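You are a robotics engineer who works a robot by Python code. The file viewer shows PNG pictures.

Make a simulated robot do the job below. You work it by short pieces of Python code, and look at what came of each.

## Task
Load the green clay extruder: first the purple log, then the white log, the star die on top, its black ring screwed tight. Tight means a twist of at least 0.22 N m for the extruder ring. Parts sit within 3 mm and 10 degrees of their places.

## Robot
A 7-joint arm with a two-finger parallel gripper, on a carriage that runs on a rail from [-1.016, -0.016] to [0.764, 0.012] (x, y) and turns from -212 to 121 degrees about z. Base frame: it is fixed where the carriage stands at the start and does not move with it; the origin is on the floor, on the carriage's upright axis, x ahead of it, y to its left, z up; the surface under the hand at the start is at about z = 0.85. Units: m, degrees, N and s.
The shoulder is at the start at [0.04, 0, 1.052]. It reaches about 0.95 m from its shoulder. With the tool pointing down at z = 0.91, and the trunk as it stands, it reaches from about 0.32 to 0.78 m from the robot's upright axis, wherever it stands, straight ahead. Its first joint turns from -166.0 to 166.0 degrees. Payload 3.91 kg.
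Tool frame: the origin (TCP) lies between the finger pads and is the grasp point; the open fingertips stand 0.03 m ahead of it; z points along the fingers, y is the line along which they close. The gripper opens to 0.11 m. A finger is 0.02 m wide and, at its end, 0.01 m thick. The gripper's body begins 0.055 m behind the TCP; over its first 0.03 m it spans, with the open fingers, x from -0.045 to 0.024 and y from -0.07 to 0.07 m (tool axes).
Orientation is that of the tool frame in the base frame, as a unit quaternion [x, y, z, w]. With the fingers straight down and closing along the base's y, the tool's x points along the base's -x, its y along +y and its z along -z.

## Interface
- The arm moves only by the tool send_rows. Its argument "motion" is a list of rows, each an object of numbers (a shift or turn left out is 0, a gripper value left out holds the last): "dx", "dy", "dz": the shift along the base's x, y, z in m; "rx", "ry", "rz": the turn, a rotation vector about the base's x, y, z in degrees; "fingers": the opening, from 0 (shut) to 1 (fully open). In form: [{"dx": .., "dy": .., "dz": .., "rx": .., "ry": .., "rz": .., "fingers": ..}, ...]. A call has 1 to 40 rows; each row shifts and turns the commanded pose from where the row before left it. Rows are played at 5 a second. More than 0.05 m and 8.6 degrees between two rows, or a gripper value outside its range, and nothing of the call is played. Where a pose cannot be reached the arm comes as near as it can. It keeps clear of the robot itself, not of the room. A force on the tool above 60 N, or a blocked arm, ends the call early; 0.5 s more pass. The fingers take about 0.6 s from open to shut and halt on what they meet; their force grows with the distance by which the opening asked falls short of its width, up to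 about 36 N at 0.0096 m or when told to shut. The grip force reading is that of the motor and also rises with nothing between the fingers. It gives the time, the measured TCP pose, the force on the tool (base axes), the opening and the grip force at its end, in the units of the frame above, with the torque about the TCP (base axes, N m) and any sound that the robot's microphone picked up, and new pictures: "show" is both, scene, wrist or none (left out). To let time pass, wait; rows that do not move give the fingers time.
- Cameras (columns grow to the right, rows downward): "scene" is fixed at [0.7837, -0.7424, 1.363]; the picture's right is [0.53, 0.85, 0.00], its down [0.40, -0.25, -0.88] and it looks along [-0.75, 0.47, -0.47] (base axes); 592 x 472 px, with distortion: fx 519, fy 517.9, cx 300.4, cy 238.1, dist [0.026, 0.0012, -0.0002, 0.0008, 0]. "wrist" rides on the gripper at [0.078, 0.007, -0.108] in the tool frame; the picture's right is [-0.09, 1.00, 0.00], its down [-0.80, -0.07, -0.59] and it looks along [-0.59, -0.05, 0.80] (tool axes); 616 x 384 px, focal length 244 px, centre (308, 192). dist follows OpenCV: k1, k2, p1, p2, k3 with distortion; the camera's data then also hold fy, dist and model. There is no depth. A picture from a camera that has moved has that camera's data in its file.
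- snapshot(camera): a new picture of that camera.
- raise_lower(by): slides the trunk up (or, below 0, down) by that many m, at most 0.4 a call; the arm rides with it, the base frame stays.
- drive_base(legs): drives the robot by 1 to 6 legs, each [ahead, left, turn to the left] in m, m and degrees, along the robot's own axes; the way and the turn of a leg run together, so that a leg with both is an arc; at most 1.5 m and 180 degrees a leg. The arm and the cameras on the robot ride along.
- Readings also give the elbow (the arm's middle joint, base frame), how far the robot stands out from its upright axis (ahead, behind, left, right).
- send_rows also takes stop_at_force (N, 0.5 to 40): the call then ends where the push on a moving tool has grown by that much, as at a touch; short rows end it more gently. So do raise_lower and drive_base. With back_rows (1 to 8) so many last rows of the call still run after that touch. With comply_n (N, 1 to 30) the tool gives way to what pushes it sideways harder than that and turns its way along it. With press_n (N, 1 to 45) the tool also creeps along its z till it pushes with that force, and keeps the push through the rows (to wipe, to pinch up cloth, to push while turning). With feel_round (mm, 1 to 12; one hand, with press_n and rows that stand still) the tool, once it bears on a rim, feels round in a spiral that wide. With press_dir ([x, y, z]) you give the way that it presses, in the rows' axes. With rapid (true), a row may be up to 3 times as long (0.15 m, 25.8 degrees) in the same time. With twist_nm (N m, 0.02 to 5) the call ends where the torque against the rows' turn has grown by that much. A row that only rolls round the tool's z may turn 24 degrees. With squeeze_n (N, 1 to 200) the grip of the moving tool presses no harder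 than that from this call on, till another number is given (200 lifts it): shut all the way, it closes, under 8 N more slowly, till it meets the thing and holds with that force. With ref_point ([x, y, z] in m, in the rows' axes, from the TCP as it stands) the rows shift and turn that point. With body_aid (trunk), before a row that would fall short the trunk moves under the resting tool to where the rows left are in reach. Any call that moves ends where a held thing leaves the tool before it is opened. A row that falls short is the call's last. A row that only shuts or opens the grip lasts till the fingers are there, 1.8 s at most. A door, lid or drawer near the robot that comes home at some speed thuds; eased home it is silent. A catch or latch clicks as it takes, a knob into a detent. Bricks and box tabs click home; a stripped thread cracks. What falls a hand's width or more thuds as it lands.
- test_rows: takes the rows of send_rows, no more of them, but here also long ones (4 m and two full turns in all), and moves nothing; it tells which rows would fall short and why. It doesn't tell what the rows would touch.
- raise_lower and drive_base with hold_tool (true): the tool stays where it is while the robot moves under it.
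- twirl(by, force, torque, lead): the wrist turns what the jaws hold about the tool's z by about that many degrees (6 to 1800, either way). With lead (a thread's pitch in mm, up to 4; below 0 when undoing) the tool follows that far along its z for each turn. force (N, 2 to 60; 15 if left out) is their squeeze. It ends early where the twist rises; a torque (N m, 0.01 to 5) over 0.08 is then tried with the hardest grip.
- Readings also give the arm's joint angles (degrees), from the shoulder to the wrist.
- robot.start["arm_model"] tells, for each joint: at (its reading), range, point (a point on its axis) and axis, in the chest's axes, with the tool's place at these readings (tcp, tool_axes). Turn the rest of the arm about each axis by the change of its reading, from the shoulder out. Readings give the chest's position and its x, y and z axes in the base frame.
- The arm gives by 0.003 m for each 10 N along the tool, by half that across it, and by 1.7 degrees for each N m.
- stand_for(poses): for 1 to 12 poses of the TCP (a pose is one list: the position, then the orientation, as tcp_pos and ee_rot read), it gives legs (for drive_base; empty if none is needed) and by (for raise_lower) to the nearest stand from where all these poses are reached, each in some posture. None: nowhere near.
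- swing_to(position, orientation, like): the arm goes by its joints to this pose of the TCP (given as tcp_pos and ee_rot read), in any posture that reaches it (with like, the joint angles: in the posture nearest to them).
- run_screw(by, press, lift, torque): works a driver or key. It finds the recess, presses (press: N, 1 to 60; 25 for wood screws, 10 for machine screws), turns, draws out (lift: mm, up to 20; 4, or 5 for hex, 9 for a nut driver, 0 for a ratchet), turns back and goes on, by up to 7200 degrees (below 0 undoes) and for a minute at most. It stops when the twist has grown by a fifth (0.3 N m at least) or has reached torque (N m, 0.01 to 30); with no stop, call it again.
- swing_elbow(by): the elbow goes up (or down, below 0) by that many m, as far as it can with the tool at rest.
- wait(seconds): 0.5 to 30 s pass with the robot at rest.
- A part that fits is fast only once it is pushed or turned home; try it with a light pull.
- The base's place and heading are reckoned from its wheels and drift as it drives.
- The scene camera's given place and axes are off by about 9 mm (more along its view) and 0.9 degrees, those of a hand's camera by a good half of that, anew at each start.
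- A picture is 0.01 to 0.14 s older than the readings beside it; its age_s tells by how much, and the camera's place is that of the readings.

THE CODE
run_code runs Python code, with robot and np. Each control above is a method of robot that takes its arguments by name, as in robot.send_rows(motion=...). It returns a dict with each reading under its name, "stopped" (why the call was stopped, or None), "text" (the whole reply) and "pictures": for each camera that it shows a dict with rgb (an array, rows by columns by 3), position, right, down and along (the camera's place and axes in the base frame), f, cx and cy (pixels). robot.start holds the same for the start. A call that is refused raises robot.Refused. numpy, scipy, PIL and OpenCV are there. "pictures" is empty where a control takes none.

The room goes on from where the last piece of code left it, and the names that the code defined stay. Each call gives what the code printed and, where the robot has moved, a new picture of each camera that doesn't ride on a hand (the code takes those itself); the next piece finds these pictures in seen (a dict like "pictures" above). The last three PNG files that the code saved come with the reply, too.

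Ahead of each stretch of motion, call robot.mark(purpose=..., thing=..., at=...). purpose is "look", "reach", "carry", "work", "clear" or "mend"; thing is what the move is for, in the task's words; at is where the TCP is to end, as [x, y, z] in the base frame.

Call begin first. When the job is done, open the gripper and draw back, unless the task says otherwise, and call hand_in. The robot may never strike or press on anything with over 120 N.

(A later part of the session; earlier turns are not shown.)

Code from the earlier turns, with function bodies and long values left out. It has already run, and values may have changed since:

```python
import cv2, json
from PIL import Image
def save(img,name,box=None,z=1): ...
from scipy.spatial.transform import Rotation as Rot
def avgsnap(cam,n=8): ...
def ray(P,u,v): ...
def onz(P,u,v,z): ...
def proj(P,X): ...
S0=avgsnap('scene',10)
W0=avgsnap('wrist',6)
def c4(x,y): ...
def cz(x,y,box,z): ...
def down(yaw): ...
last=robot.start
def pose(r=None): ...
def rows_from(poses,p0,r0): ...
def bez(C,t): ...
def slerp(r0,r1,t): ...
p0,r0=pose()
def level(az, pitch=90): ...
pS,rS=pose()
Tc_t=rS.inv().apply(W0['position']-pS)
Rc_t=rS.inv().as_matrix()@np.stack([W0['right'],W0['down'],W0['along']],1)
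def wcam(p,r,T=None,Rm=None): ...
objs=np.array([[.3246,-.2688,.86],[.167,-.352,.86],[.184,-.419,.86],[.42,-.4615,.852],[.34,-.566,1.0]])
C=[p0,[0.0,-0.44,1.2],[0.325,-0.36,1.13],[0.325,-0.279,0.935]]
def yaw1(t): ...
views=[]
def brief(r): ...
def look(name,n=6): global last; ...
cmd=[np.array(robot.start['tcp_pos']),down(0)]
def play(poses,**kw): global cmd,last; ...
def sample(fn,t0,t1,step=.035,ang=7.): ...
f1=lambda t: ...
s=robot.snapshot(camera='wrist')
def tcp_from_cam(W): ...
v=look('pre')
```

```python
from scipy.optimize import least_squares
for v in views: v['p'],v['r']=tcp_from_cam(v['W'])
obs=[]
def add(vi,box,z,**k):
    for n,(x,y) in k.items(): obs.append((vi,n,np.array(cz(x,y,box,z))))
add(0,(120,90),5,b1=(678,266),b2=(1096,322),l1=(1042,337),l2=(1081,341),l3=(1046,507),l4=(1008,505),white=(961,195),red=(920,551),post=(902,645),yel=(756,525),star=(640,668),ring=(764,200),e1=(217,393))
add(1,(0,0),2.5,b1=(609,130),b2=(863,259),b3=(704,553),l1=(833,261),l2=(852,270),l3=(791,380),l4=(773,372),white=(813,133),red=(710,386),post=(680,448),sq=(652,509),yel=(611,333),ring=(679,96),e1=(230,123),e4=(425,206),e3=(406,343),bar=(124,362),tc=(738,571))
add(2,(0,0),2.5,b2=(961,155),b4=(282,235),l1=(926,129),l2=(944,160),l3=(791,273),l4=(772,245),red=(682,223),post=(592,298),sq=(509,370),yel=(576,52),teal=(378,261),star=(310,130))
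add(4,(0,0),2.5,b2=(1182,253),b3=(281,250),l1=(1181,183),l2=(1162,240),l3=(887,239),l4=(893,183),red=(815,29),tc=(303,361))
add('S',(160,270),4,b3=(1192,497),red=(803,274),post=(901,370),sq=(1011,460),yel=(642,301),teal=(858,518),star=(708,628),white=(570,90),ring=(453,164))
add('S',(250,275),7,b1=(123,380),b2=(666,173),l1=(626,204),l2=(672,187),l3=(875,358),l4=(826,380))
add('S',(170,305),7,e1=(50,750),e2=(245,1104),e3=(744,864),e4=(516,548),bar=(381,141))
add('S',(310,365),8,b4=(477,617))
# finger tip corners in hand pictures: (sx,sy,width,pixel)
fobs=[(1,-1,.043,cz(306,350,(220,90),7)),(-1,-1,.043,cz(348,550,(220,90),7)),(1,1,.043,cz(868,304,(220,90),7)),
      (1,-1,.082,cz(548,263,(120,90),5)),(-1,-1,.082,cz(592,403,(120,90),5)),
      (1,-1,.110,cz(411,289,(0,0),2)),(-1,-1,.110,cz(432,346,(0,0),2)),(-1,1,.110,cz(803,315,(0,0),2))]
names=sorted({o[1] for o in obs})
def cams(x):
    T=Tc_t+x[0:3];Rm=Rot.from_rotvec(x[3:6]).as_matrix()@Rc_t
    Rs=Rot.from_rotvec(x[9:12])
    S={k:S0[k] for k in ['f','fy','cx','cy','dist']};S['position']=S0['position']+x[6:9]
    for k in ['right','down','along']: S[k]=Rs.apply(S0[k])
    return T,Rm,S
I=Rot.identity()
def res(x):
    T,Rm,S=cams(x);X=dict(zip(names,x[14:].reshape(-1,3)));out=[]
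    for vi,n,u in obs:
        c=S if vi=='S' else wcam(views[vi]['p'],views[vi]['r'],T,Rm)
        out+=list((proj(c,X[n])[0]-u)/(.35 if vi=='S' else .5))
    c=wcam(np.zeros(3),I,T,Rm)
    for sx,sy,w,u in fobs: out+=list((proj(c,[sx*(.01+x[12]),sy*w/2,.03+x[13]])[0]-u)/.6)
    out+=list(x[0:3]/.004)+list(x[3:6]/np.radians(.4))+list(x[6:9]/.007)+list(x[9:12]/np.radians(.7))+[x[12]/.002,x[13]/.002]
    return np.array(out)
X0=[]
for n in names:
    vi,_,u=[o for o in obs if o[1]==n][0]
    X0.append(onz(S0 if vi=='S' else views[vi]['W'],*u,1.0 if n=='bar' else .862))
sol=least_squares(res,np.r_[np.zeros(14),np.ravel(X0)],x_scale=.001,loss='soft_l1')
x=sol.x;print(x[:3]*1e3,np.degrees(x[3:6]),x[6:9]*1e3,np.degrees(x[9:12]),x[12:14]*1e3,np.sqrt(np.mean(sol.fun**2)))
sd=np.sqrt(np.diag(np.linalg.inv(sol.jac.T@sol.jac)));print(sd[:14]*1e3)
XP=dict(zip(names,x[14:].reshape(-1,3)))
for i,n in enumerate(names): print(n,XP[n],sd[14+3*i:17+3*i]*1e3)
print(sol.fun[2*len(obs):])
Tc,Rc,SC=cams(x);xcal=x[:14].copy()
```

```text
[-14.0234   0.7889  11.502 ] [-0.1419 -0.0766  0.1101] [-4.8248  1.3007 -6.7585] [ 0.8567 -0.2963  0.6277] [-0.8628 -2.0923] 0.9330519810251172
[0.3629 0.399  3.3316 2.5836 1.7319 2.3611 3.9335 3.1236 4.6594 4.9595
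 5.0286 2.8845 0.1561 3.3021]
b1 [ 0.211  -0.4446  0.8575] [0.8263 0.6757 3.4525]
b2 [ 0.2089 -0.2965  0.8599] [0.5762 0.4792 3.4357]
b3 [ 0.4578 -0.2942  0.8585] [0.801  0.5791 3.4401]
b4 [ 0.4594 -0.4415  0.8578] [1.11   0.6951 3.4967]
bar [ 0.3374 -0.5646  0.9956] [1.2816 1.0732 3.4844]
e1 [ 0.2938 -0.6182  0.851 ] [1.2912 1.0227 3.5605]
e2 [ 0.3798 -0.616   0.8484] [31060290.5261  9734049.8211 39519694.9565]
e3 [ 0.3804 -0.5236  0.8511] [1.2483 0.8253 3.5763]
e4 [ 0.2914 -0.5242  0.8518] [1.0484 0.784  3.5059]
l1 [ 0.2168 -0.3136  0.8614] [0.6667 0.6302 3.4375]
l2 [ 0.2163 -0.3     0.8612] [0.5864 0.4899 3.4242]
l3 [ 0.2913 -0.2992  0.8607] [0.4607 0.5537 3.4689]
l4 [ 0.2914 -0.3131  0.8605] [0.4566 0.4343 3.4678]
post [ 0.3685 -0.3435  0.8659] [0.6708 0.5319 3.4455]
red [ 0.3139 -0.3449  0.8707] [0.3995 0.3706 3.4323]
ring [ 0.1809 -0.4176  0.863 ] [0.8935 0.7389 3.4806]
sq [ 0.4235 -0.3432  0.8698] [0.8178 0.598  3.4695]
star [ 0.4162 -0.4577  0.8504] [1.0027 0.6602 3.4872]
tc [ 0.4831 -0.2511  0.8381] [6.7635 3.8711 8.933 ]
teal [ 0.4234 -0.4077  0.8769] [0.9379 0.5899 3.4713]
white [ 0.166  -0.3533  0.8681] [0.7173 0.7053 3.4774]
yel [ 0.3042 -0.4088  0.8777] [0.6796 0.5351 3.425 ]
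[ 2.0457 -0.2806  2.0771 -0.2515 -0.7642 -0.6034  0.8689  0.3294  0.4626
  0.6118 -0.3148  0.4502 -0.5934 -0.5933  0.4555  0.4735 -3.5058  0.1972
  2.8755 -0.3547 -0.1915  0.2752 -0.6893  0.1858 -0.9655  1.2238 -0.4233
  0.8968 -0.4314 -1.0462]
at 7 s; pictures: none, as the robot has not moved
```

```python
obs=[o for o in obs if o[1] not in('e2','tc')]
names=sorted({o[1] for o in obs})
def res2(x,usef,freef):
    T,Rm,S=cams(x);X=dict(zip(names,x[16:].reshape(-1,3)));out=[]
    S['f']=S['f']*(1+x[15]);S['fy']=S['fy']*(1+x[15])
    for vi,n,u in obs:
        c=S if vi=='S' else wcam(views[vi]['p'],views[vi]['r'],T,Rm)
        if vi!='S': c['f']*=1+x[14]
        out+=list((proj(c,X[n])[0]-u)/(.35 if vi=='S' else .5))
    c=wcam(np.zeros(3),I,T,Rm);c['f']*=1+x[14]
    if usef:
        for sx,sy,w,u in fobs: out+=list((proj(c,[sx*(.01+x[12]),sy*w/2,.03+x[13]])[0]-u)/.6)
    out+=list(x[0:3]/.012)+list(x[3:6]/np.radians(.5))+list(x[6:9]/.012)+list(x[9:12]/np.radians(.9))+[x[12]/.002,x[13]/.001]+list(x[14:16]/freef)
    return np.array(out)
for usef,freef in [(0,1e-4),(0,.05),(1,1e-4),(1,.05)]:
    sol=least_squares(res2,np.r_[np.zeros(16),np.ravel([XP[n] for n in names])],x_scale=.001,loss='soft_l1',args=(usef,freef))
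    x=sol.x;sd=np.sqrt(np.diag(np.linalg.inv(sol.jac.T@sol.jac)))
    print(usef,freef,'T',x[:3]*1e3,sd[:3]*1e3,np.degrees(x[3:6]),'S',x[6:9]*1e3,np.degrees(x[9:12]),x[12:16]*1e3,sol.cost)
    X=dict(zip(names,x[16:].reshape(-1,3)));print('   ',X['star'],X['b2'],X['b3'],X['bar'])
    T,Rm,S=cams(x);S['f']*=1+x[15];S['fy']*=1+x[15]
    v=views[4]
    pts=np.array([v['p']+v['r'].apply([sx*.0095,sy*.0215,.03]) for sy in(1,-1) for sx in (1,-1)])
    print('    tips in scene zoom',((proj(S,pts)-[360,260]+.5)*10-.5).round().tolist())
```

```text
0 0.0001 T [-11.041   -4.2899   2.1033] [2.0401 1.4833 9.3703] [-0.3976 -0.5701 -0.1947] S [ 5.4155 -8.7948  1.8251] [ 1.4878 -0.3361  0.8022] [ 0.     -0.     -0.0003 -0.0005] 27.165970543561873
    [ 0.4217 -0.4601  0.8561] [ 0.2112 -0.2975  0.8672] [ 0.4632 -0.2941  0.866 ] [ 0.3422 -0.57    1.0017]
    tips in scene zoom [[247.0, 480.0], [334.0, 439.0], [458.0, 621.0], [546.0, 576.0]]
0 0.05 T [-11.2221  -4.0626   0.7782] [2.2847 1.7299 9.4757] [-0.365  -0.5448 -0.1708] S [ 0.023  -5.4218  0.4562] [ 1.4414 -0.3069  0.7989] [  0.      -0.      -2.6945 -11.4114] 26.853164129854374
    [ 0.4215 -0.4604  0.8579] [ 0.2109 -0.2976  0.8686] [ 0.4632 -0.2943  0.8676] [ 0.3418 -0.5702  1.0036]
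    tips in scene zoom [[247.0, 488.0], [333.0, 447.0], [457.0, 629.0], [544.0, 584.0]]
1 0.0001 T [-14.1115   0.7668  13.479 ] [0.3782 0.4147 1.1368] [-0.152  -0.0508  0.1153] S [-4.8019  0.9177 -9.1179] [ 0.8925 -0.2909  0.6233] [-0.8672 -0.1408 -0.0055  0.0006] 44.75875679172717
    [ 0.4162 -0.4578  0.8483] [ 0.2088 -0.2964  0.8578] [ 0.4578 -0.2942  0.8565] [ 0.3374 -0.5648  0.9935]
    tips in scene zoom [[262.0, 439.0], [351.0, 397.0], [479.0, 581.0], [568.0, 535.0]]
1 0.05 T [-15.9156   0.7272  15.6225] [0.6639 0.3899 1.2808] [-0.1574  0.0223  0.1466] S [ 0.1395 -1.7096 -4.3633] [ 0.5837 -0.1529  0.5223] [ -0.8888  -0.1137 -20.2346   0.5091] 39.0519923454947
    [ 0.4168 -0.4598  0.8476] [ 0.2075 -0.2963  0.8565] [ 0.4593 -0.2942  0.855 ] [ 0.3368 -0.5661  0.9941]
    tips in scene zoom [[262.0, 435.0], [350.0, 392.0], [478.0, 574.0], [566.0, 528.0]]
at 7 s; pictures: none, as the robot has not moved
```

```python
from scipy.ndimage import map_coordinates, gaussian_filter
from scipy.spatial import ConvexHull
sol=least_squares(res2,np.r_[np.zeros(16),np.ravel([XP[n] for n in names])],x_scale=.001,loss='soft_l1',args=(1,1e-4))
xcal=sol.x[:16].copy();Tc,Rc,SC=cams(xcal);XP=dict(zip(names,sol.x[16:].reshape(-1,3)))
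def WC(v): return wcam(v['p'],v['r'],Tc,Rc)
def circ(c,ax,r,n=72):
    ax=np.array(ax,float);ax/=np.linalg.norm(ax)
    a=np.cross(ax,[1,0,0] if abs(ax[0])<.9 else [0,1,0]);a/=np.linalg.norm(a);b=np.cross(ax,a)
    t=np.linspace(0,2*np.pi,n,endpoint=False)
    return np.array(c)+r*(np.outer(np.cos(t),a)+np.outer(np.sin(t),b))
def cyl(c,ax,r,L,ch=.0008):
    ax=np.array(ax,float);ax/=np.linalg.norm(ax);c=np.array(c)
    return np.vstack([circ(c+s*ax*(L/2-e),ax,r-(ch-e)) for s in(-1,1) for e in (0,ch)])
def contour(score,box,thr,z=8,seed=None):
    s=cv2.resize(score[box[1]:box[3],box[0]:box[2]].astype(np.float32),None,fx=z,fy=z,interpolation=cv2.INTER_CUBIC)
    cs,_=cv2.findContours((s>thr).astype(np.uint8),cv2.RETR_EXTERNAL,cv2.CHAIN_APPROX_NONE)
    c=max(cs,key=cv2.contourArea).reshape(-1,2).astype(float)
    return (c+.5)/z-.5+box[:2]
ang=np.linspace(0,2*np.pi,36,endpoint=False);DIRS=np.stack([np.cos(ang),np.sin(ang)])
def supp(u): return (u@DIRS).max(0)
def overlay(img,box,z,curves,name=None,cols=None):
    im=cv2.resize(np.ascontiguousarray(img[box[1]:box[3],box[0]:box[2]]),None,fx=z,fy=z,interpolation=cv2.INTER_CUBIC)
    for i,u in enumerate(curves):
        q=((np.atleast_2d(u)-box[:2]+.5)*z-.5)
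        col=(cols or [(255,0,0),(0,255,0),(0,255,255),(255,255,0),(255,0,255)])[i%5]
        for a in q: cv2.circle(im,(int(round(a[0])),int(round(a[1]))),1,col,-1)
    if name: Image.fromarray(im).save(name)
    return im
def purp(img):
    f=img.astype(float);return (f[...,2]-f[...,1])/(f.sum(-1)/3+30)
v=views[4]
cw=contour(purp(v['W']['rgb']),(290,115,335,165),.25);cs=contour(purp(v['S']['rgb']),(385,315,420,345),.15)
def rl(x):
    Q=cyl(x[:3],[np.cos(x[3]),np.sin(x[3]),0],x[4],x[5])
    return np.r_[supp(proj(WC(v),Q))-supp(cw),supp(proj(SC,Q))-supp(cs)]
so=least_squares(rl,[.318,-.265,.857,1.65,.009,.021],x_scale=[.001]*3+[.05,.001,.001]);xl=so.x
print(xl,np.degrees(xl[3]),np.std(so.fun))
Q=cyl(xl[:3],[np.cos(xl[3]),np.sin(xl[3]),0],xl[4],xl[5])
a=overlay(v['W']['rgb'],(288,112,338,162),14,[proj(WC(v),Q)]);b=overlay(v['S']['rgb'],(390,317,415,342),28,[proj(SC,Q)])
Image.fromarray(np.hstack([a,b])).save('a.png')
print(v['r'].inv().apply(xl[:3]-v['p']))
for n in names: print(n,XP[n])
```

```text
[ 0.3185 -0.267   0.8572  1.6427  0.0083  0.0188] 94.12233677552511 0.26045296233143894
[-0.0147  0.0042  0.0785]
b1 [ 0.211  -0.4446  0.8553]
b2 [ 0.2088 -0.2964  0.8578]
b3 [ 0.4578 -0.2942  0.8565]
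b4 [ 0.4594 -0.4416  0.8557]
bar [ 0.3374 -0.5648  0.9935]
e1 [ 0.2938 -0.6183  0.8488]
e3 [ 0.3804 -0.5236  0.8489]
e4 [ 0.2914 -0.5243  0.8496]
l1 [ 0.2167 -0.3136  0.8593]
l2 [ 0.2162 -0.2999  0.8591]
l3 [ 0.2912 -0.2991  0.8586]
l4 [ 0.2914 -0.3131  0.8584]
post [ 0.3684 -0.3435  0.8638]
red [ 0.3138 -0.3449  0.8686]
ring [ 0.1809 -0.4176  0.8609]
sq [ 0.4235 -0.3432  0.8677]
star [ 0.4162 -0.4578  0.8483]
teal [ 0.4234 -0.4077  0.8748]
white [ 0.1659 -0.3532  0.866 ]
yel [ 0.3041 -0.4089  0.8756]
at 7 s; pictures: a.png
```

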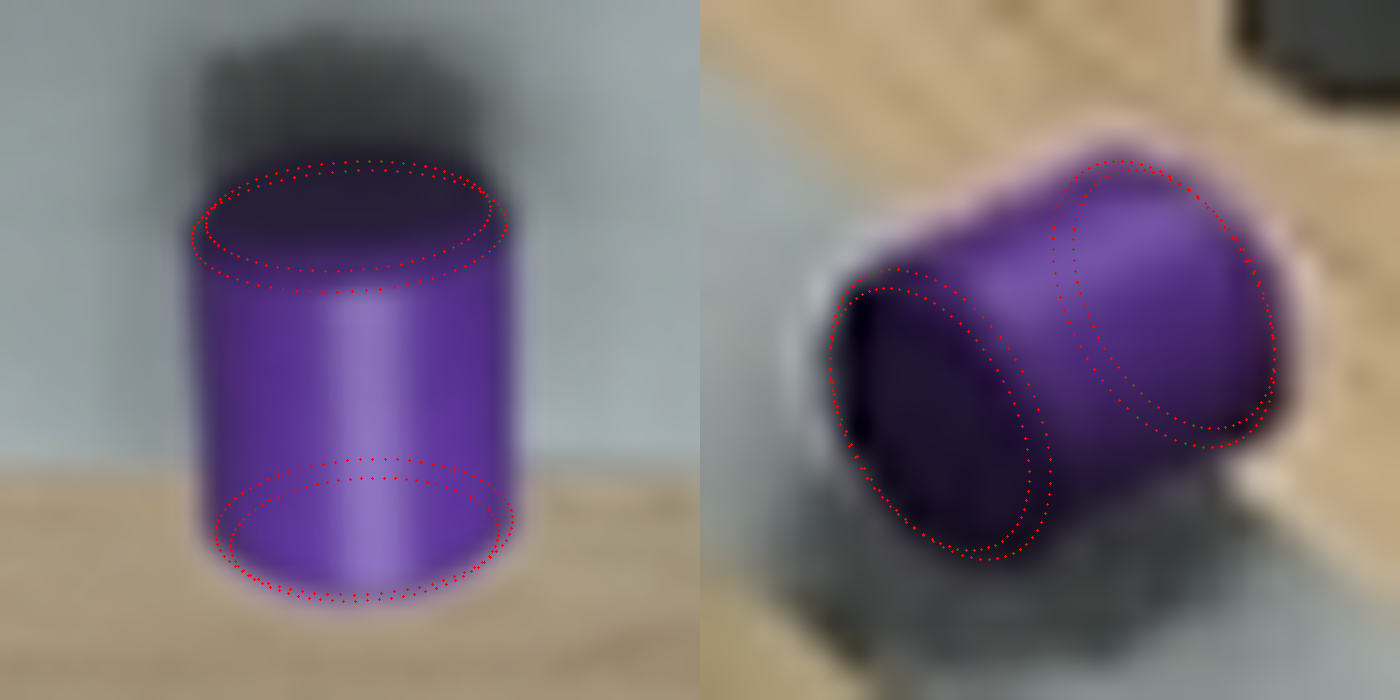

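```python
def look(name,n=5):
    prev=None
    for i in range(12):
        W=robot.snapshot(camera='wrist')['pictures']['wrist']
        if prev is not None and np.allclose(prev,W['position'],atol=1e-6): break
        prev=W['position']
    Wp=avgsnap('wrist',n);Sp=avgsnap('scene',2)
    p,r=tcp_from_cam(Wp)
    v=dict(name=name,W=Wp,S=Sp,p=p,r=r,w=last['gripper_width']);views.append(v)
    print('view',len(views)-1,name,'after',i,'p',p,'vs cmd',(p-cmd[0])*1e3,(r*cmd[1].inv()).as_rotvec(degrees=True))
    return v
def ease(t): return t*t*(3-2*t)
def line(p1,r1,n,f=None,e=ease):
    p0,r0=cmd
    return [(p0+(np.array(p1)-p0)*e(i/n),slerp(r0,r1,e(i/n)),f) for i in range(1,n+1)]
axp=np.array([np.cos(xl[3]),np.sin(xl[3]),0])
g=xl[:3]-.009*axp;g[2]=.8805
print(g)
robot.mark(purpose='reach',thing='purple log',at=g.tolist())
p0,r0=cmd
ps=[(bez([p0,g+[0,0,.025],g],ease(t)),slerp(r0,down(94.1),ease(t)),.36) for t in np.arange(1,6)/5]
play(ps)
v=look('atpurple')
a=overlay(v['W']['rgb'],(240,110,380,210),8,[proj(WC(v),Q)]);save(a,'a.png')
save(v['S']['rgb'],'b.png',(370,290,440,350),12)
print(v['r'].inv().apply(xl[:3]-v['p']))
```

```text
[ 0.3191 -0.276   0.8805]
t 8.8 pos [0.3166, -0.2759, 0.88] rot [0.732, -0.682, -0.001, 0.001] F [0.3, -0.5, 0.1] T [-0.03, 0.02, 0.01] w 0.0398 g 0.1 J [77.8, 29.2, 38.2, 127.6, -33.4, 33.5, -108.6] stop None
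   err mm [-2.5233  0.0865 -0.5   ] deg [-0.0058  0.1619 -0.0497]
view 5 atpurple after 1 p [ 0.318  -0.2777  0.88  ] vs cmd [-1.1195 -1.6896 -0.5197] [0.1436 0.2353 0.061 ]
[-0.0105 -0.0013  0.0228]
at 9 s; pictures: scene, a.png, b.png
```

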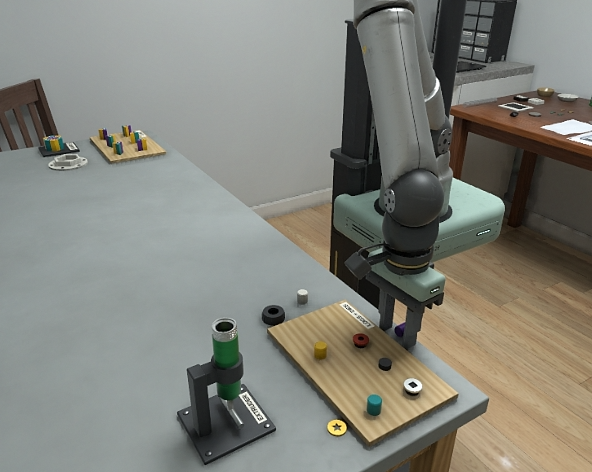

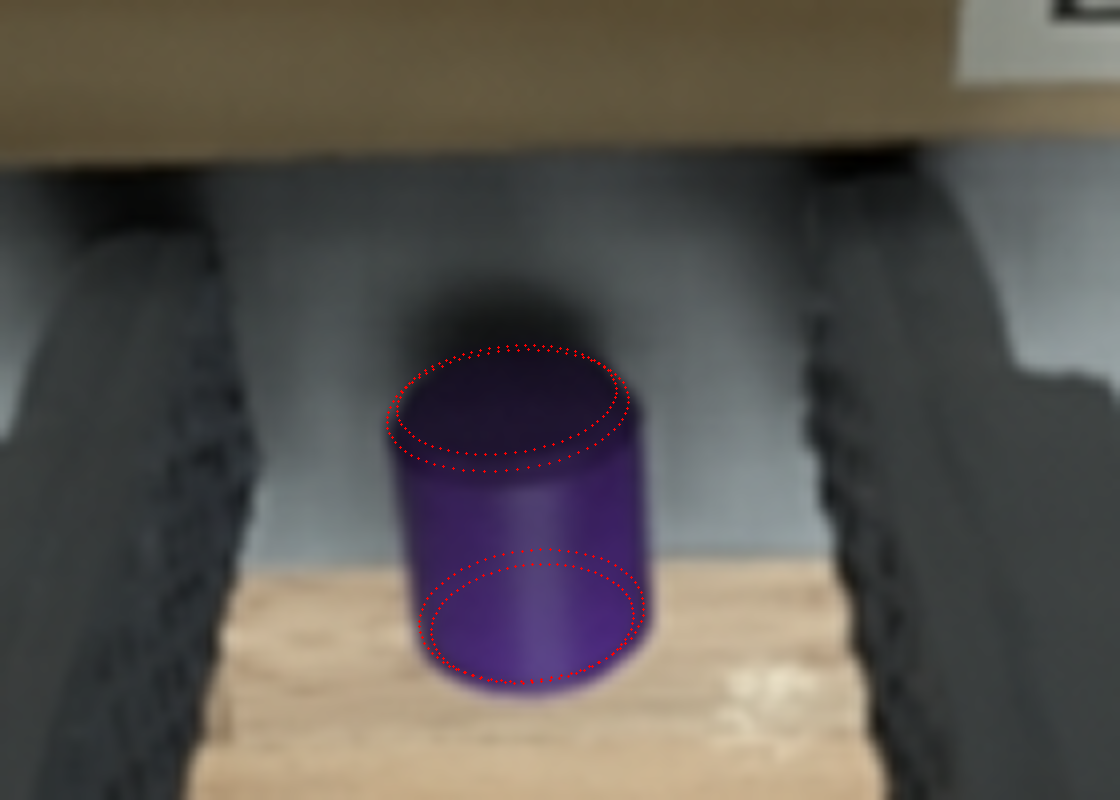

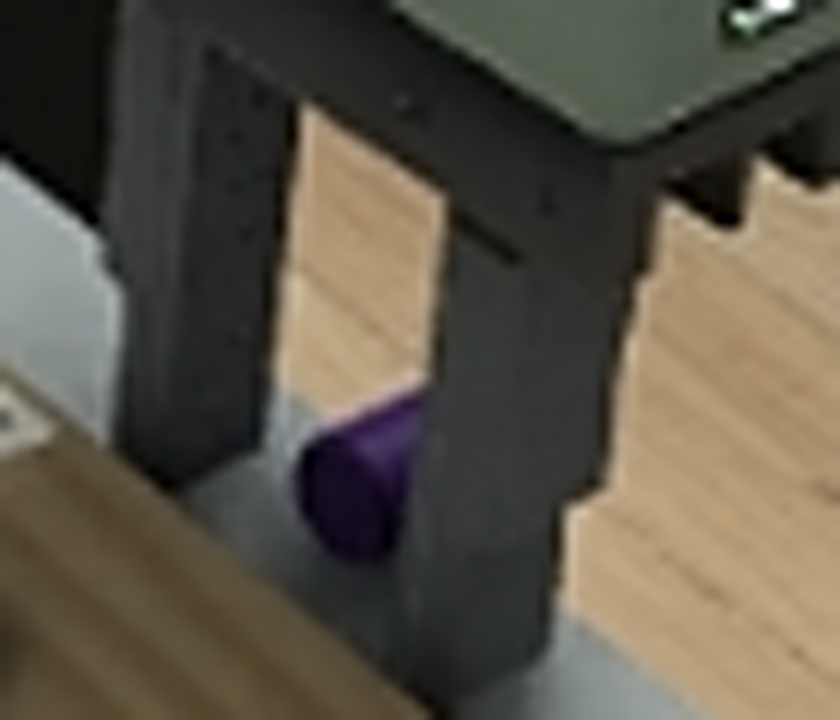

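```python
g2=cmd[0]+.003*axp+[.0005,0,0]
robot.mark(purpose='reach',thing='purple log',at=g2.tolist())
play([(g2,cmd[1],.25),(g2,cmd[1],0.0)],squeeze_n=12,show='wrist')
Wp=last['pictures']['wrist'];p,r=pose();print(r.inv().apply(Wp['position']-p))
print(last['text'])
v=look('grippurple')
save(v['W']['rgb'],'a.png',(240,110,380,210),8)
save(v['S']['rgb'],'b.png',(370,290,440,350),12)
```

```text
t 10.6 pos [0.3179, -0.274, 0.8803] rot [0.732, -0.682, -0.001, 0.001] F [0.1, 0.1, 0.0] T [-0.01, 0.0, 0.03] w 0.0179 g 10.1 J [77.6, 29.0, 38.2, 128.0, -33.3, 33.3, -108.2] stop None
   err mm [-1.5076 -1.0057 -0.2   ] deg [-0.0058  0.1619 -0.0497]
[ 0.0773  0.0059 -0.1097]
t: 10.6
tcp_pos: [0.3179, -0.274, 0.8803]
ee_rot: [0.732, -0.682, -0.001, 0.001]
wrist_force: [0.1, 0.1, 0.0]
ft_torque: [-0.01, 0.0, 0.03]
gripper_width: 0.0179
grasp_force: 10.1
joint angles: [77.6, 29.0, 38.2, 128.0, -33.3, 33.3, -108.2]
elbow: [0.1078, -0.2015, 1.367]
joints allow a turn about the tool's z of: [360.0, -90.0]
trunk travel left (down, up): [-0.497, 0.093]
robot x, y, heading: [-0.0, -0.0018, -0.2]
stands out: [0.976, 1.227, 0.223, 0.377]
chest position: [-0.0001, 0.0012, 1.0512]
chest axes: [[1.0, 0.0, 0.0], [0.0, 1.0, 0.0], [0.0, 0.0, 1.0]]
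view 6 grippurple after 1 p [ 0.3182 -0.2735  0.8815] vs cmd [-1.2301 -0.5288  1.0189] [ 0.172   0.1998 -0.0173]
at 11 s; pictures: scene, a.png, b.png
```

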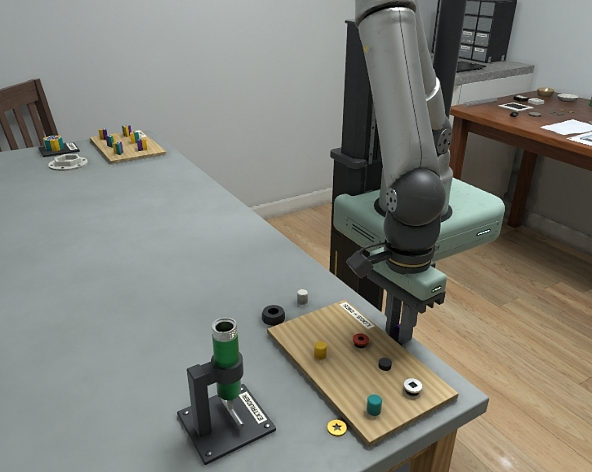

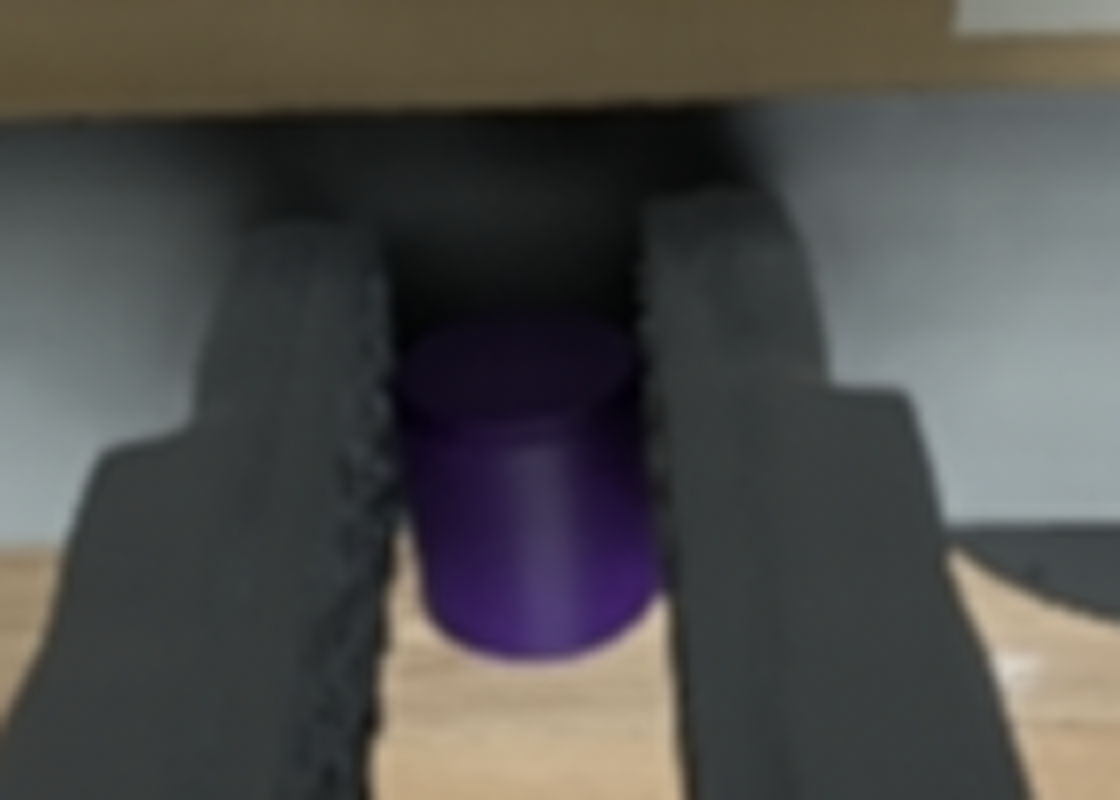

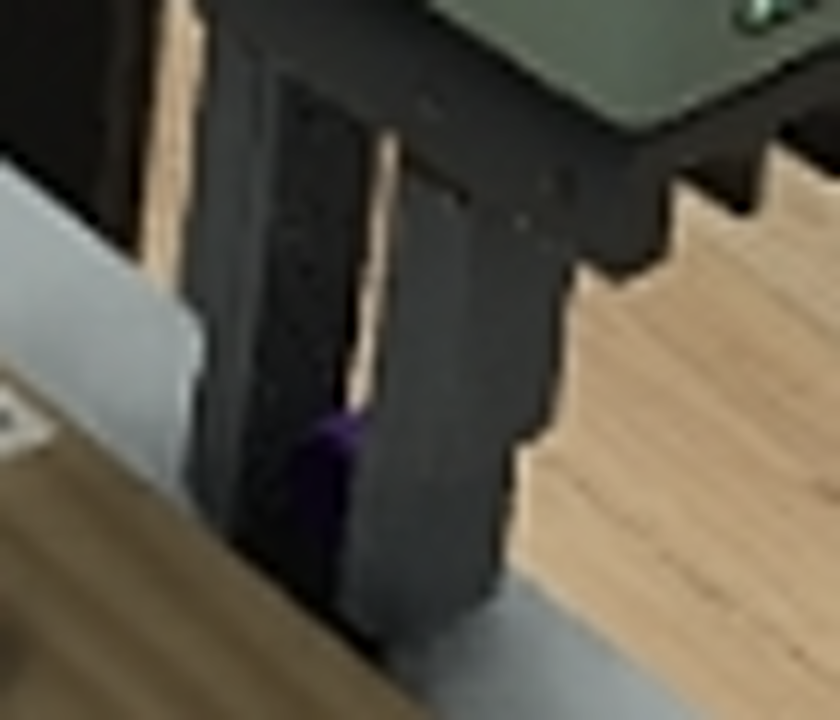

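```python
B=XP['bar'].copy()
Lt=np.array([-.008,0,.023])
AZ=-65
rP=level(AZ)
pre=B+[0,0,.010+.014]-rP.apply(Lt)
print(pre)
p0,r0=cmd
C2=[p0,p0+[0,0,.14],[.29,-.44,1.08],pre+[0,0,.04],pre]
def f2(t):
    s=ease(np.clip((t-.04)/.9,0,1))
    return bez(C2,t),level(-85.9+(AZ+85.9)*s,90*s),None
print((f2(0)[1]*r0.inv()).magnitude())
for t in np.arange(0,1.01,.05):
    p,r,_=f2(t);c=wcam(p,r,Tc,Rc);print(round(t,2),p,round(np.degrees(np.arccos(-r.as_matrix()[2,2]))),proj(c,B).round(),round(np.linalg.norm(c['position']-B),3),p+r.apply(Lt)-B)
print(robot.test_rows(motion=rows_from(sample(f2,0,1),*cmd))['text'])
```

```text
[ 0.3277 -0.5439  1.0255]
3.3306690738754696e-16
0.0 [ 0.3194 -0.273   0.8805] 0 [[348. 474.]] 0.23 [-0.0186  0.2997 -0.136 ]
0.05 [ 0.319  -0.2754  0.9073] 0 [[357. 553.]] 0.227 [-0.019   0.2973 -0.1092]
0.1 [ 0.318  -0.2821  0.9317] 1 [[369. 685.]] 0.225 [-0.02    0.2902 -0.0849]
0.15 [ 0.3166 -0.2925  0.9537] 4 [[395. 978.]] 0.224 [-0.0214  0.2787 -0.0632]
0.2 [ 0.3151 -0.306   0.9735] 8 [[ 488. 2110.]] 0.225 [-0.0228  0.2636 -0.0438]
0.25 [ 0.3136 -0.322   0.9909] 12 [[  -19. -4088.]] 0.228 [-0.0242  0.2456 -0.0268]
0.3 [ 0.3123 -0.3399  1.0061] 18 [[ 250. -793.]] 0.231 [-0.0252  0.2253 -0.0117]
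0.35 [ 0.3113 -0.3591  1.0191] 25 [[ 287. -345.]] 0.235 [-0.0257  0.2033  0.0014]
0.4 [ 0.3107 -0.3793  1.03  ] 32 [[ 301. -162.]] 0.237 [-0.0257  0.1803  0.0127]
0.45 [ 0.3106 -0.3998  1.0388] 39 [[309. -58.]] 0.238 [-0.025   0.1569  0.0224]
0.5 [ 0.311  -0.4203  1.0456] 46 [[313.  11.]] 0.237 [-0.0236  0.1337  0.0305]
0.55 [ 0.3118 -0.4403  1.0505] 54 [[316.  62.]] 0.234 [-0.0216  0.1112  0.0371]
0.6 [ 0.3132 -0.4595  1.0537] 61 [[317. 102.]] 0.228 [-0.0191  0.0898  0.0421]
0.65 [ 0.315  -0.4774  1.055 ] 68 [[318. 134.]] 0.219 [-0.0163  0.0701  0.0456]
0.7 [ 0.317  -0.4937  1.0548] 74 [[318. 161.]] 0.209 [-0.0131  0.0524  0.0474]
0.75 [ 0.3193 -0.5082  1.053 ] 80 [[317. 182.]] 0.198 [-0.01    0.037   0.0476]
0.8 [ 0.3217 -0.5206  1.0499] 84 [[316. 198.]] 0.187 [-0.0069  0.024   0.0461]
0.85 [ 0.3239 -0.5305  1.0454] 87 [[315. 208.]] 0.176 [-0.0041  0.0136  0.0429]
0.9 [ 0.3259 -0.5379  1.0397] 89 [[313. 212.]] 0.166 [-0.0019  0.0061  0.0381]
0.95 [ 0.3272 -0.5424  1.033 ] 90 [[311. 210.]] 0.158 [-0.0005  0.0015  0.0316]
1.0 [ 0.3277 -0.5439  1.0255] 90 [[310. 203.]] 0.152 [0.    0.    0.024]
every row is in reach
at 11 s; pictures: scene
```

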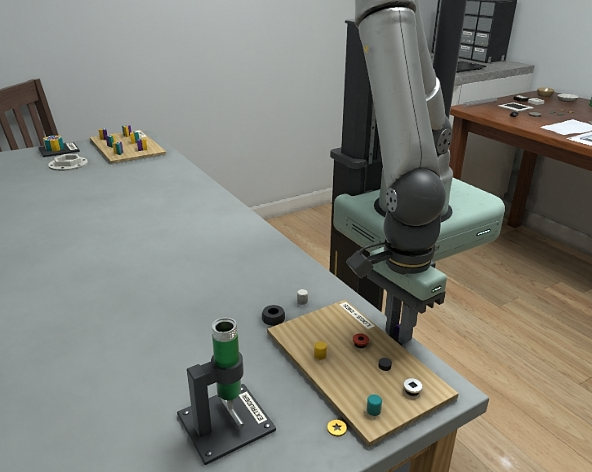

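```python
robot.mark(purpose='carry',thing='purple log',at=(pre-[0,0,.021]).tolist())
play(sample(f2,0,.58,step=.03))
v=look('carry1');v['rd']=pose()[0];v['cmd']=list(cmd)
a=overlay(v['W']['rgb'],(250,40,390,210),7,[proj(WC(v),circ(B,[0,0,1],.0148))],'a.png')
```

```text
t 13.3 pos [0.3121, -0.4491, 1.055] rot [0.705, -0.517, 0.391, 0.288] F [0.9, 0.3, -0.5] T [0.0, 0.0, -0.03] w 0.0176 g 10.2 J [79.9, 11.5, 30.0, 131.2, -129.2, 28.6, -40.1] stop None
   err mm [-0.503   2.817   2.3774] deg [ 0.1775  0.1634 -0.2079]
view 7 carry1 after 1 p [ 0.3127 -0.4482  1.0538] vs cmd [0.1391 3.6738 1.1734] [ 0.2217  0.1624 -0.2615]
at 13 s; pictures: scene, a.png
```

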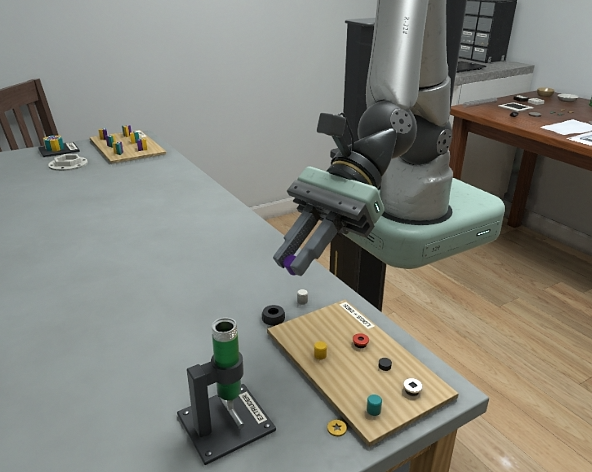

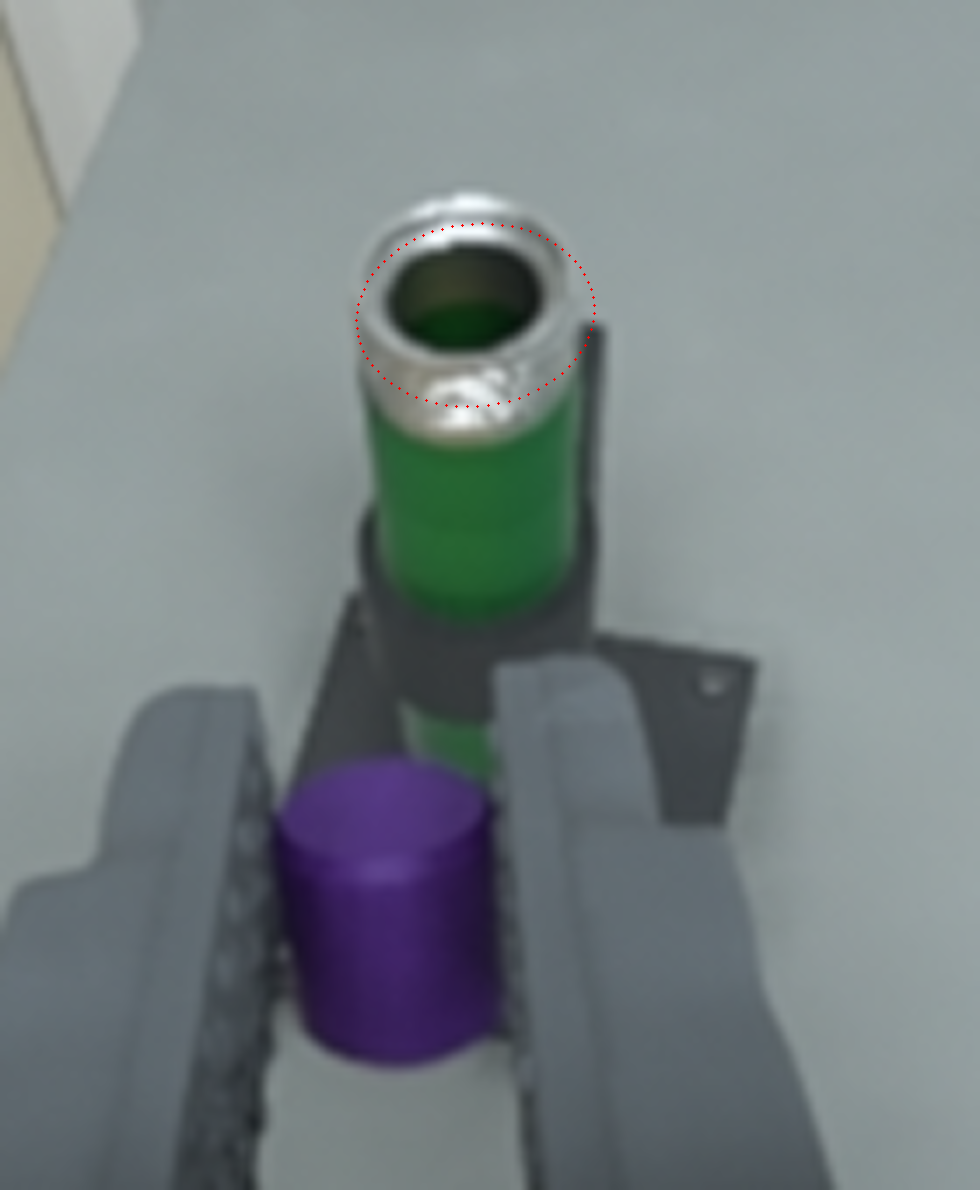

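```python
v=look('carry1b',8);v['rd']=pose()[0];v['cmd']=list(cmd)
print(np.abs(v['W']['rgb'].astype(float)-views[7]['W']['rgb']).mean(),cv2.phaseCorrelate(views[7]['W']['rgb'][50:130,280:360,1].astype(float),v['W']['rgb'][50:130,280:360,1].astype(float)))
save(v['W']['rgb'],'a.png',(285,60,365,150),12)
Q=v['p']+v['r'].apply(cyl(Lt,[1,0,0],.009,.02))
tips=np.array([v['p']+v['r'].apply([sx*.0092,sy*.009,.03]) for sy in(1,-1) for sx in (1,-1)])
overlay(v['S']['rgb'],(265,230,325,285),18,[proj(SC,Q[::3]),proj(SC,tips)],'b.png')
save(v['S']['rgb'],'c.png',(205,312,245,352),24)
```

```text
view 8 carry1b after 1 p [ 0.3127 -0.4482  1.0538] vs cmd [0.1391 3.6738 1.1734] [ 0.2217  0.1624 -0.2615]
4.733234972492785 ((0.0298040780195592, -0.0446490736976628), 0.992528394007242)
at 13 s; pictures: a.png, b.png, c.png
```

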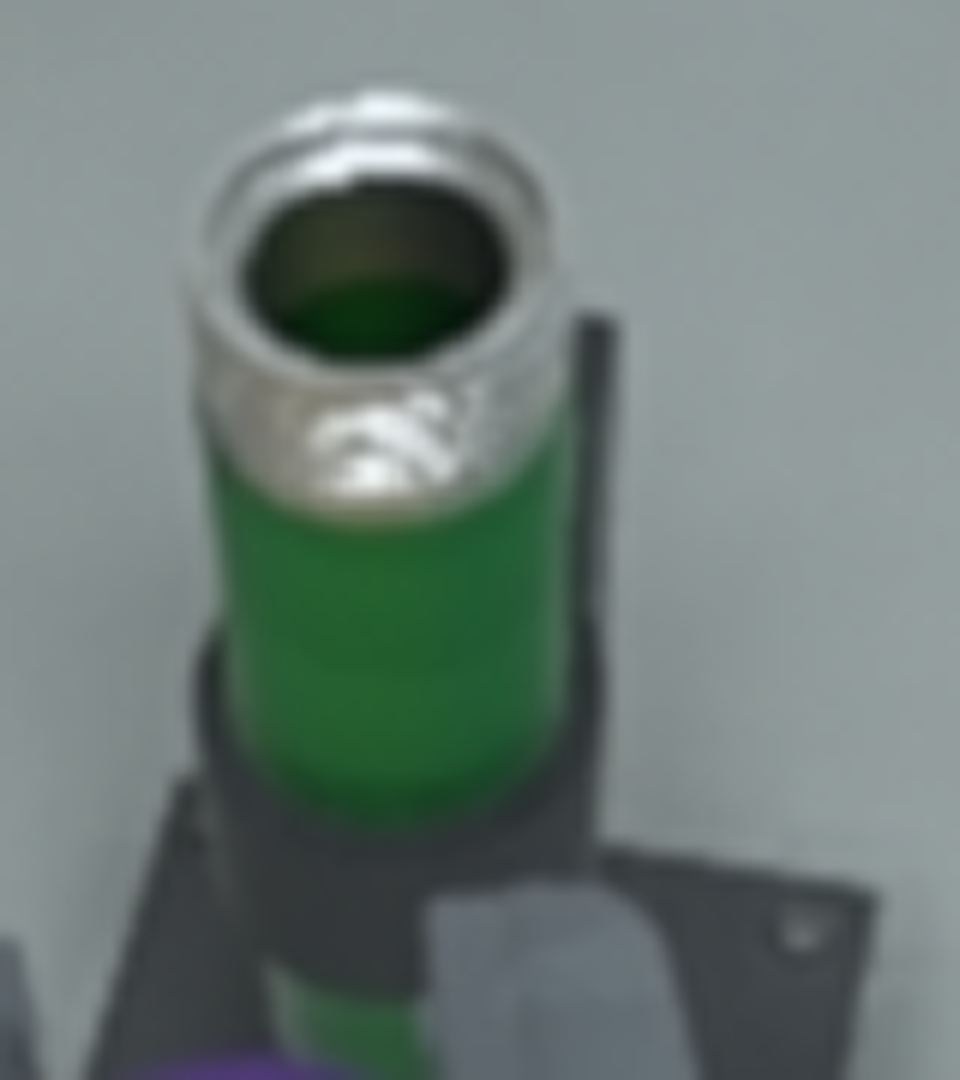

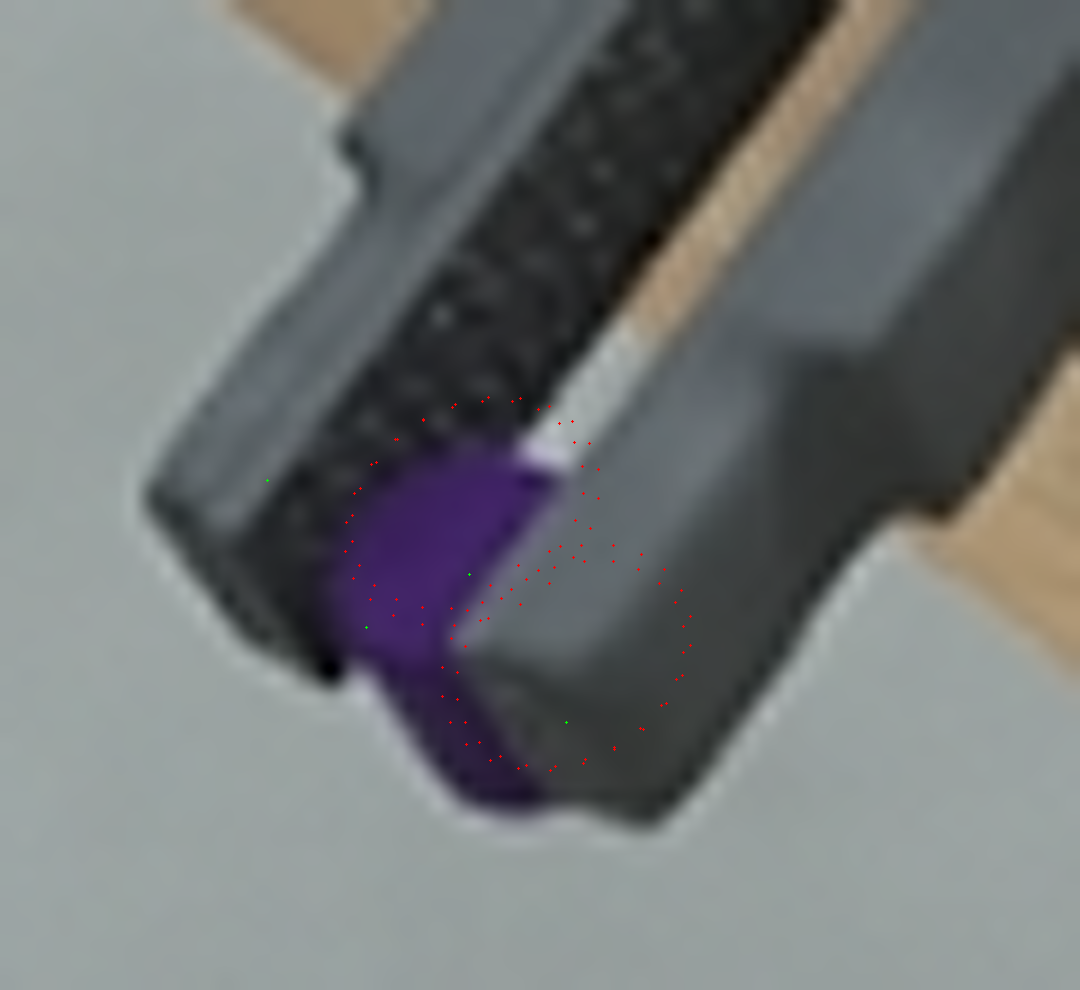

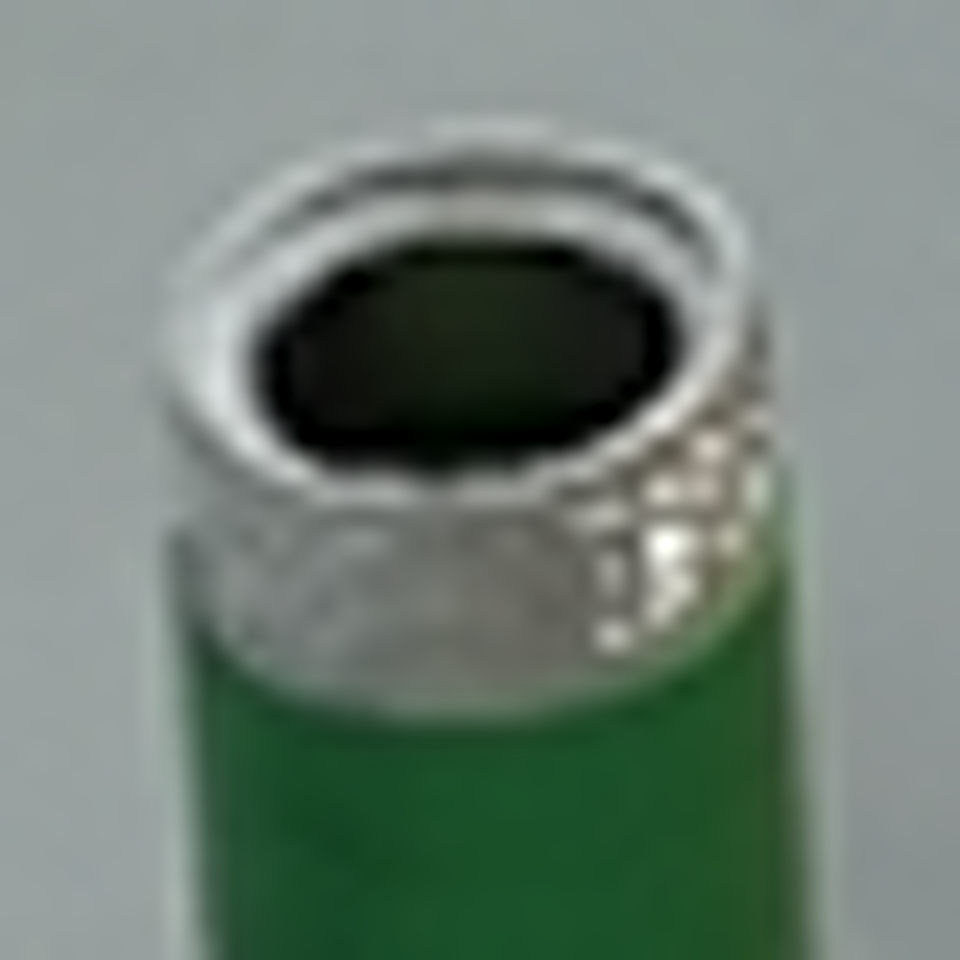

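```python
obs=[o for o in obs if not(o[0]=='S' and o[1]=='bar')]
add('S',(205,312),24,bar=(459,313))
add(8,(285,60),12,bar=(380,233),e1=(880,889))
sobs=[(8,1,1,.018,cz(240,545,(265,230),18)),(8,-1,1,.018,cz(338,687,(265,230),18)),(8,1,-1,.018,cz(445,645,(265,230),18)),(8,-1,-1,.018,cz(548,803,(265,230),18)),
      (4,1,1,.043,cz(265,437,(360,260),10)),(4,-1,1,.043,cz(355,392,(360,260),10)),(4,1,-1,.043,cz(489,585,(360,260),10))]
fobs+=[(1,-1,.018,cz(254,688,(250,40),7)),(1,1,.018,cz(493,666,(250,40),7))]
cm={0:f1(.42)[0],1:f1(.6)[0],2:f1(.8)[0],4:f1(1.)[0]}
rd={0:[.079,-.3761,1.1554],1:[.1962,-.3637,1.1136],2:[.2877,-.3238,1.038],4:[.325,-.2797,.9377]}
for k in rd: views[k]['rd']=np.array(rd[k])
def BA(freef=1e-4,sp=.0009,sr=.12,verbose=True):
    names=sorted({o[1] for o in obs});vs=sorted({o[0] for o in obs if o[0]!='S'}|{o[0] for o in sobs});nv=len(vs)
    def unpack(x):
        T,Rm,S=cams(x);S['f']*=1+x[15];S['fy']*=1+x[15]
        D=x[16:16+6*nv].reshape(-1,6)
        PV={k:((views[k]['p']+views[k]['rd'])/2+d[:3],Rot.from_rotvec(d[3:])*views[k]['r']) for k,d in zip(vs,D)}
        return T,Rm,S,D,PV,dict(zip(names,x[16+6*nv:].reshape(-1,3)))
    def rs(x):
        T,Rm,S,D,PV,X=unpack(x);out=[];cs={'S':S}
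        for k in vs: cs[k]=wcam(*PV[k],T,Rm);cs[k]['f']*=1+x[14]
        for vi,n,u in obs: out+=list((proj(cs[vi],X[n])[0]-u)/(.3 if vi=='S' else .45))
        c=wcam(np.zeros(3),I,T,Rm);c['f']*=1+x[14]
        tip=lambda sx,sy,w:np.array([sx*(.01+x[12]),sy*w/2,.03+x[13]])
        for sx,sy,w,u in fobs: out+=list((proj(c,tip(sx,sy,w))[0]-u)/.6)
        for k,sx,sy,w,u in sobs: out+=list((proj(S,PV[k][0]+PV[k][1].apply(tip(sx,sy,w)))[0]-u)/.4)
        out+=list(x[0:3]/.01)+list(x[3:6]/np.radians(.5))+list(x[6:9]/.012)+list(x[9:12]/np.radians(.9))+[x[12]/.002,x[13]/.001]+list(x[14:16]/freef)
        out+=list((D[:,:3]/sp).ravel())+list((D[:,3:]/np.radians(sr)).ravel())
        return np.array(out)
    sol=least_squares(rs,np.r_[xcal,np.zeros(6*nv),np.ravel([XP[n] for n in names])],x_scale=.001,loss='soft_l1',f_scale=1.5,max_nfev=25)
    x=sol.x;sd=np.sqrt(np.diag(np.linalg.inv(sol.jac.T@sol.jac)));T,Rm,S,D,PV,X=unpack(x)
    print('T',x[:3]*1e3,sd[:3]*1e3,np.degrees(x[3:6]),'S',x[6:9]*1e3,np.degrees(x[9:12]),x[12:16]*1e3,sd[12:16]*1e3,sol.cost)
    for k,d in zip(vs,D): print('  ',k,d[:3]*1e3,np.degrees(d[3:]))
    for n in ['bar','star','white','ring']: print('  ',n,X[n])
    return x[:16],T,Rm,S,PV,X
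o1=BA();o2=BA(.03)
```

```text
T [-13.2107   1.3812  12.89  ] [0.4295 0.4552 1.1387] [ 0.0959 -0.3976 -0.0281] S [-10.0149   6.1494  -1.9118] [ 0.5086 -0.7178  0.61  ] [-0.8146 -1.1345  0.0008  0.0003] [0.132  1.0572 0.1    0.1   ] 44.56321414053048
   0 [0.072  0.4887 0.3202] [ 0.0043 -0.0416  0.0266]
   1 [-0.0731  0.3641  0.1172] [-0.0242  0.0149  0.0027]
   2 [-0.0853 -0.7696  0.3138] [-0.0266  0.0036  0.0542]
   4 [ 0.6208 -0.1389  0.5087] [-0.0226  0.0073 -0.0019]
   8 [-0.452 -0.037 -2.612] [ 0.0461  0.021  -0.0222]
   bar [ 0.3369 -0.563   0.9981]
   star [ 0.4165 -0.4571  0.8532]
   white [ 0.1672 -0.353   0.8685]
   ring [ 0.1821 -0.4171  0.8638]
T [-12.8725   1.4002  12.4992] [0.6939 0.4597 1.3098] [ 0.0974 -0.4127 -0.0296] S [-7.4163  4.1749 -0.4569] [ 0.56   -0.7456  0.6031] [-0.8121 -1.1507  3.8752  6.9508] [ 0.1321  1.0639  6.3381 13.3258] 44.2947494341811
   0 [0.0459 0.5332 0.4291] [ 0.0075 -0.0455  0.0154]
   1 [-0.0888  0.3423  0.0612] [-0.0256  0.0162 -0.0042]
   2 [-0.1051 -0.8475  0.2526] [-0.0289  0.0057  0.059 ]
   4 [ 0.5643 -0.1357  0.5402] [-0.0215  0.0014  0.0117]
   8 [-0.3453  0.0022 -2.8169] [ 0.0455  0.0225 -0.0241]
   bar [ 0.337  -0.5629  0.9979]
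   star [ 0.4164 -0.4568  0.8531]
   white [ 0.1675 -0.353   0.8687]
   ring [ 0.1824 -0.4169  0.864 ]
at 13 s; pictures: none, as the robot has not moved
```

```python
xcal,Tc,Rc,SC,PV,XP=o1
B=XP['bar'].copy()
pre2=B+[0,0,.010+.013]-rP.apply(Lt)
def f2b(t):
    p,r,_=f2(t);return p+(pre2-pre)*ease((t-.58)/.42),r,None
ps=sample(f2b,.58,1,step=.02);ps.append(ps[-1])
print(robot.test_rows(motion=rows_from(ps,*cmd))['text'])
play(ps)
def look2(name,n=6):
    v=look(name,n);v['rd']=pose()[0];v['cmd']=list(cmd);return v
v=look2('pre_place')
Q=v['p']+v['r'].apply(cyl(Lt,[1,0,0],.009,.02))
tips=np.array([v['p']+v['r'].apply([sx*.0092,sy*.009,.029]) for sy in(1,-1) for sx in (1,-1)])
overlay(v['W']['rgb'],(265,145,350,240),11,[proj(WC(v),Q[::3]),proj(WC(v),circ(B,[0,0,1],.014))],'a.png')
overlay(v['S']['rgb'],(195,285,260,350),16,[proj(SC,Q[::3]),proj(SC,tips),proj(SC,circ(B,[0,0,1],.014))],'b.png')
```

```text
would fall short: row 4, 5, 6 (row 4: joint 5 at its end (1 is at the shoulder); short by 0.006 m and 2.0 degrees; another posture of the arm reaches the last pose; with body_aid the robot looks for a place from which the rows are in reach)
t 14.7 pos [0.3195, -0.512, 1.053] rot [0.632, -0.417, 0.544, 0.362] F [0.0, 0.4, -0.4] T [-0.04, 0.0, 0.01] w 0.0176 g 9.6 J [106.9, 37.4, 57.6, 129.7, -163.8, 61.5, -37.9] stop None
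   err mm [-7.6777 30.1583 23.8609] deg [ 7.596   3.6222 -2.0385]
view 9 pre_place after 1 p [ 0.318  -0.5129  1.0524] vs cmd [-9.1735 29.2707 23.2346] [ 7.668   3.6532 -2.0748]
at 15 s; pictures: scene, a.png, b.png
```

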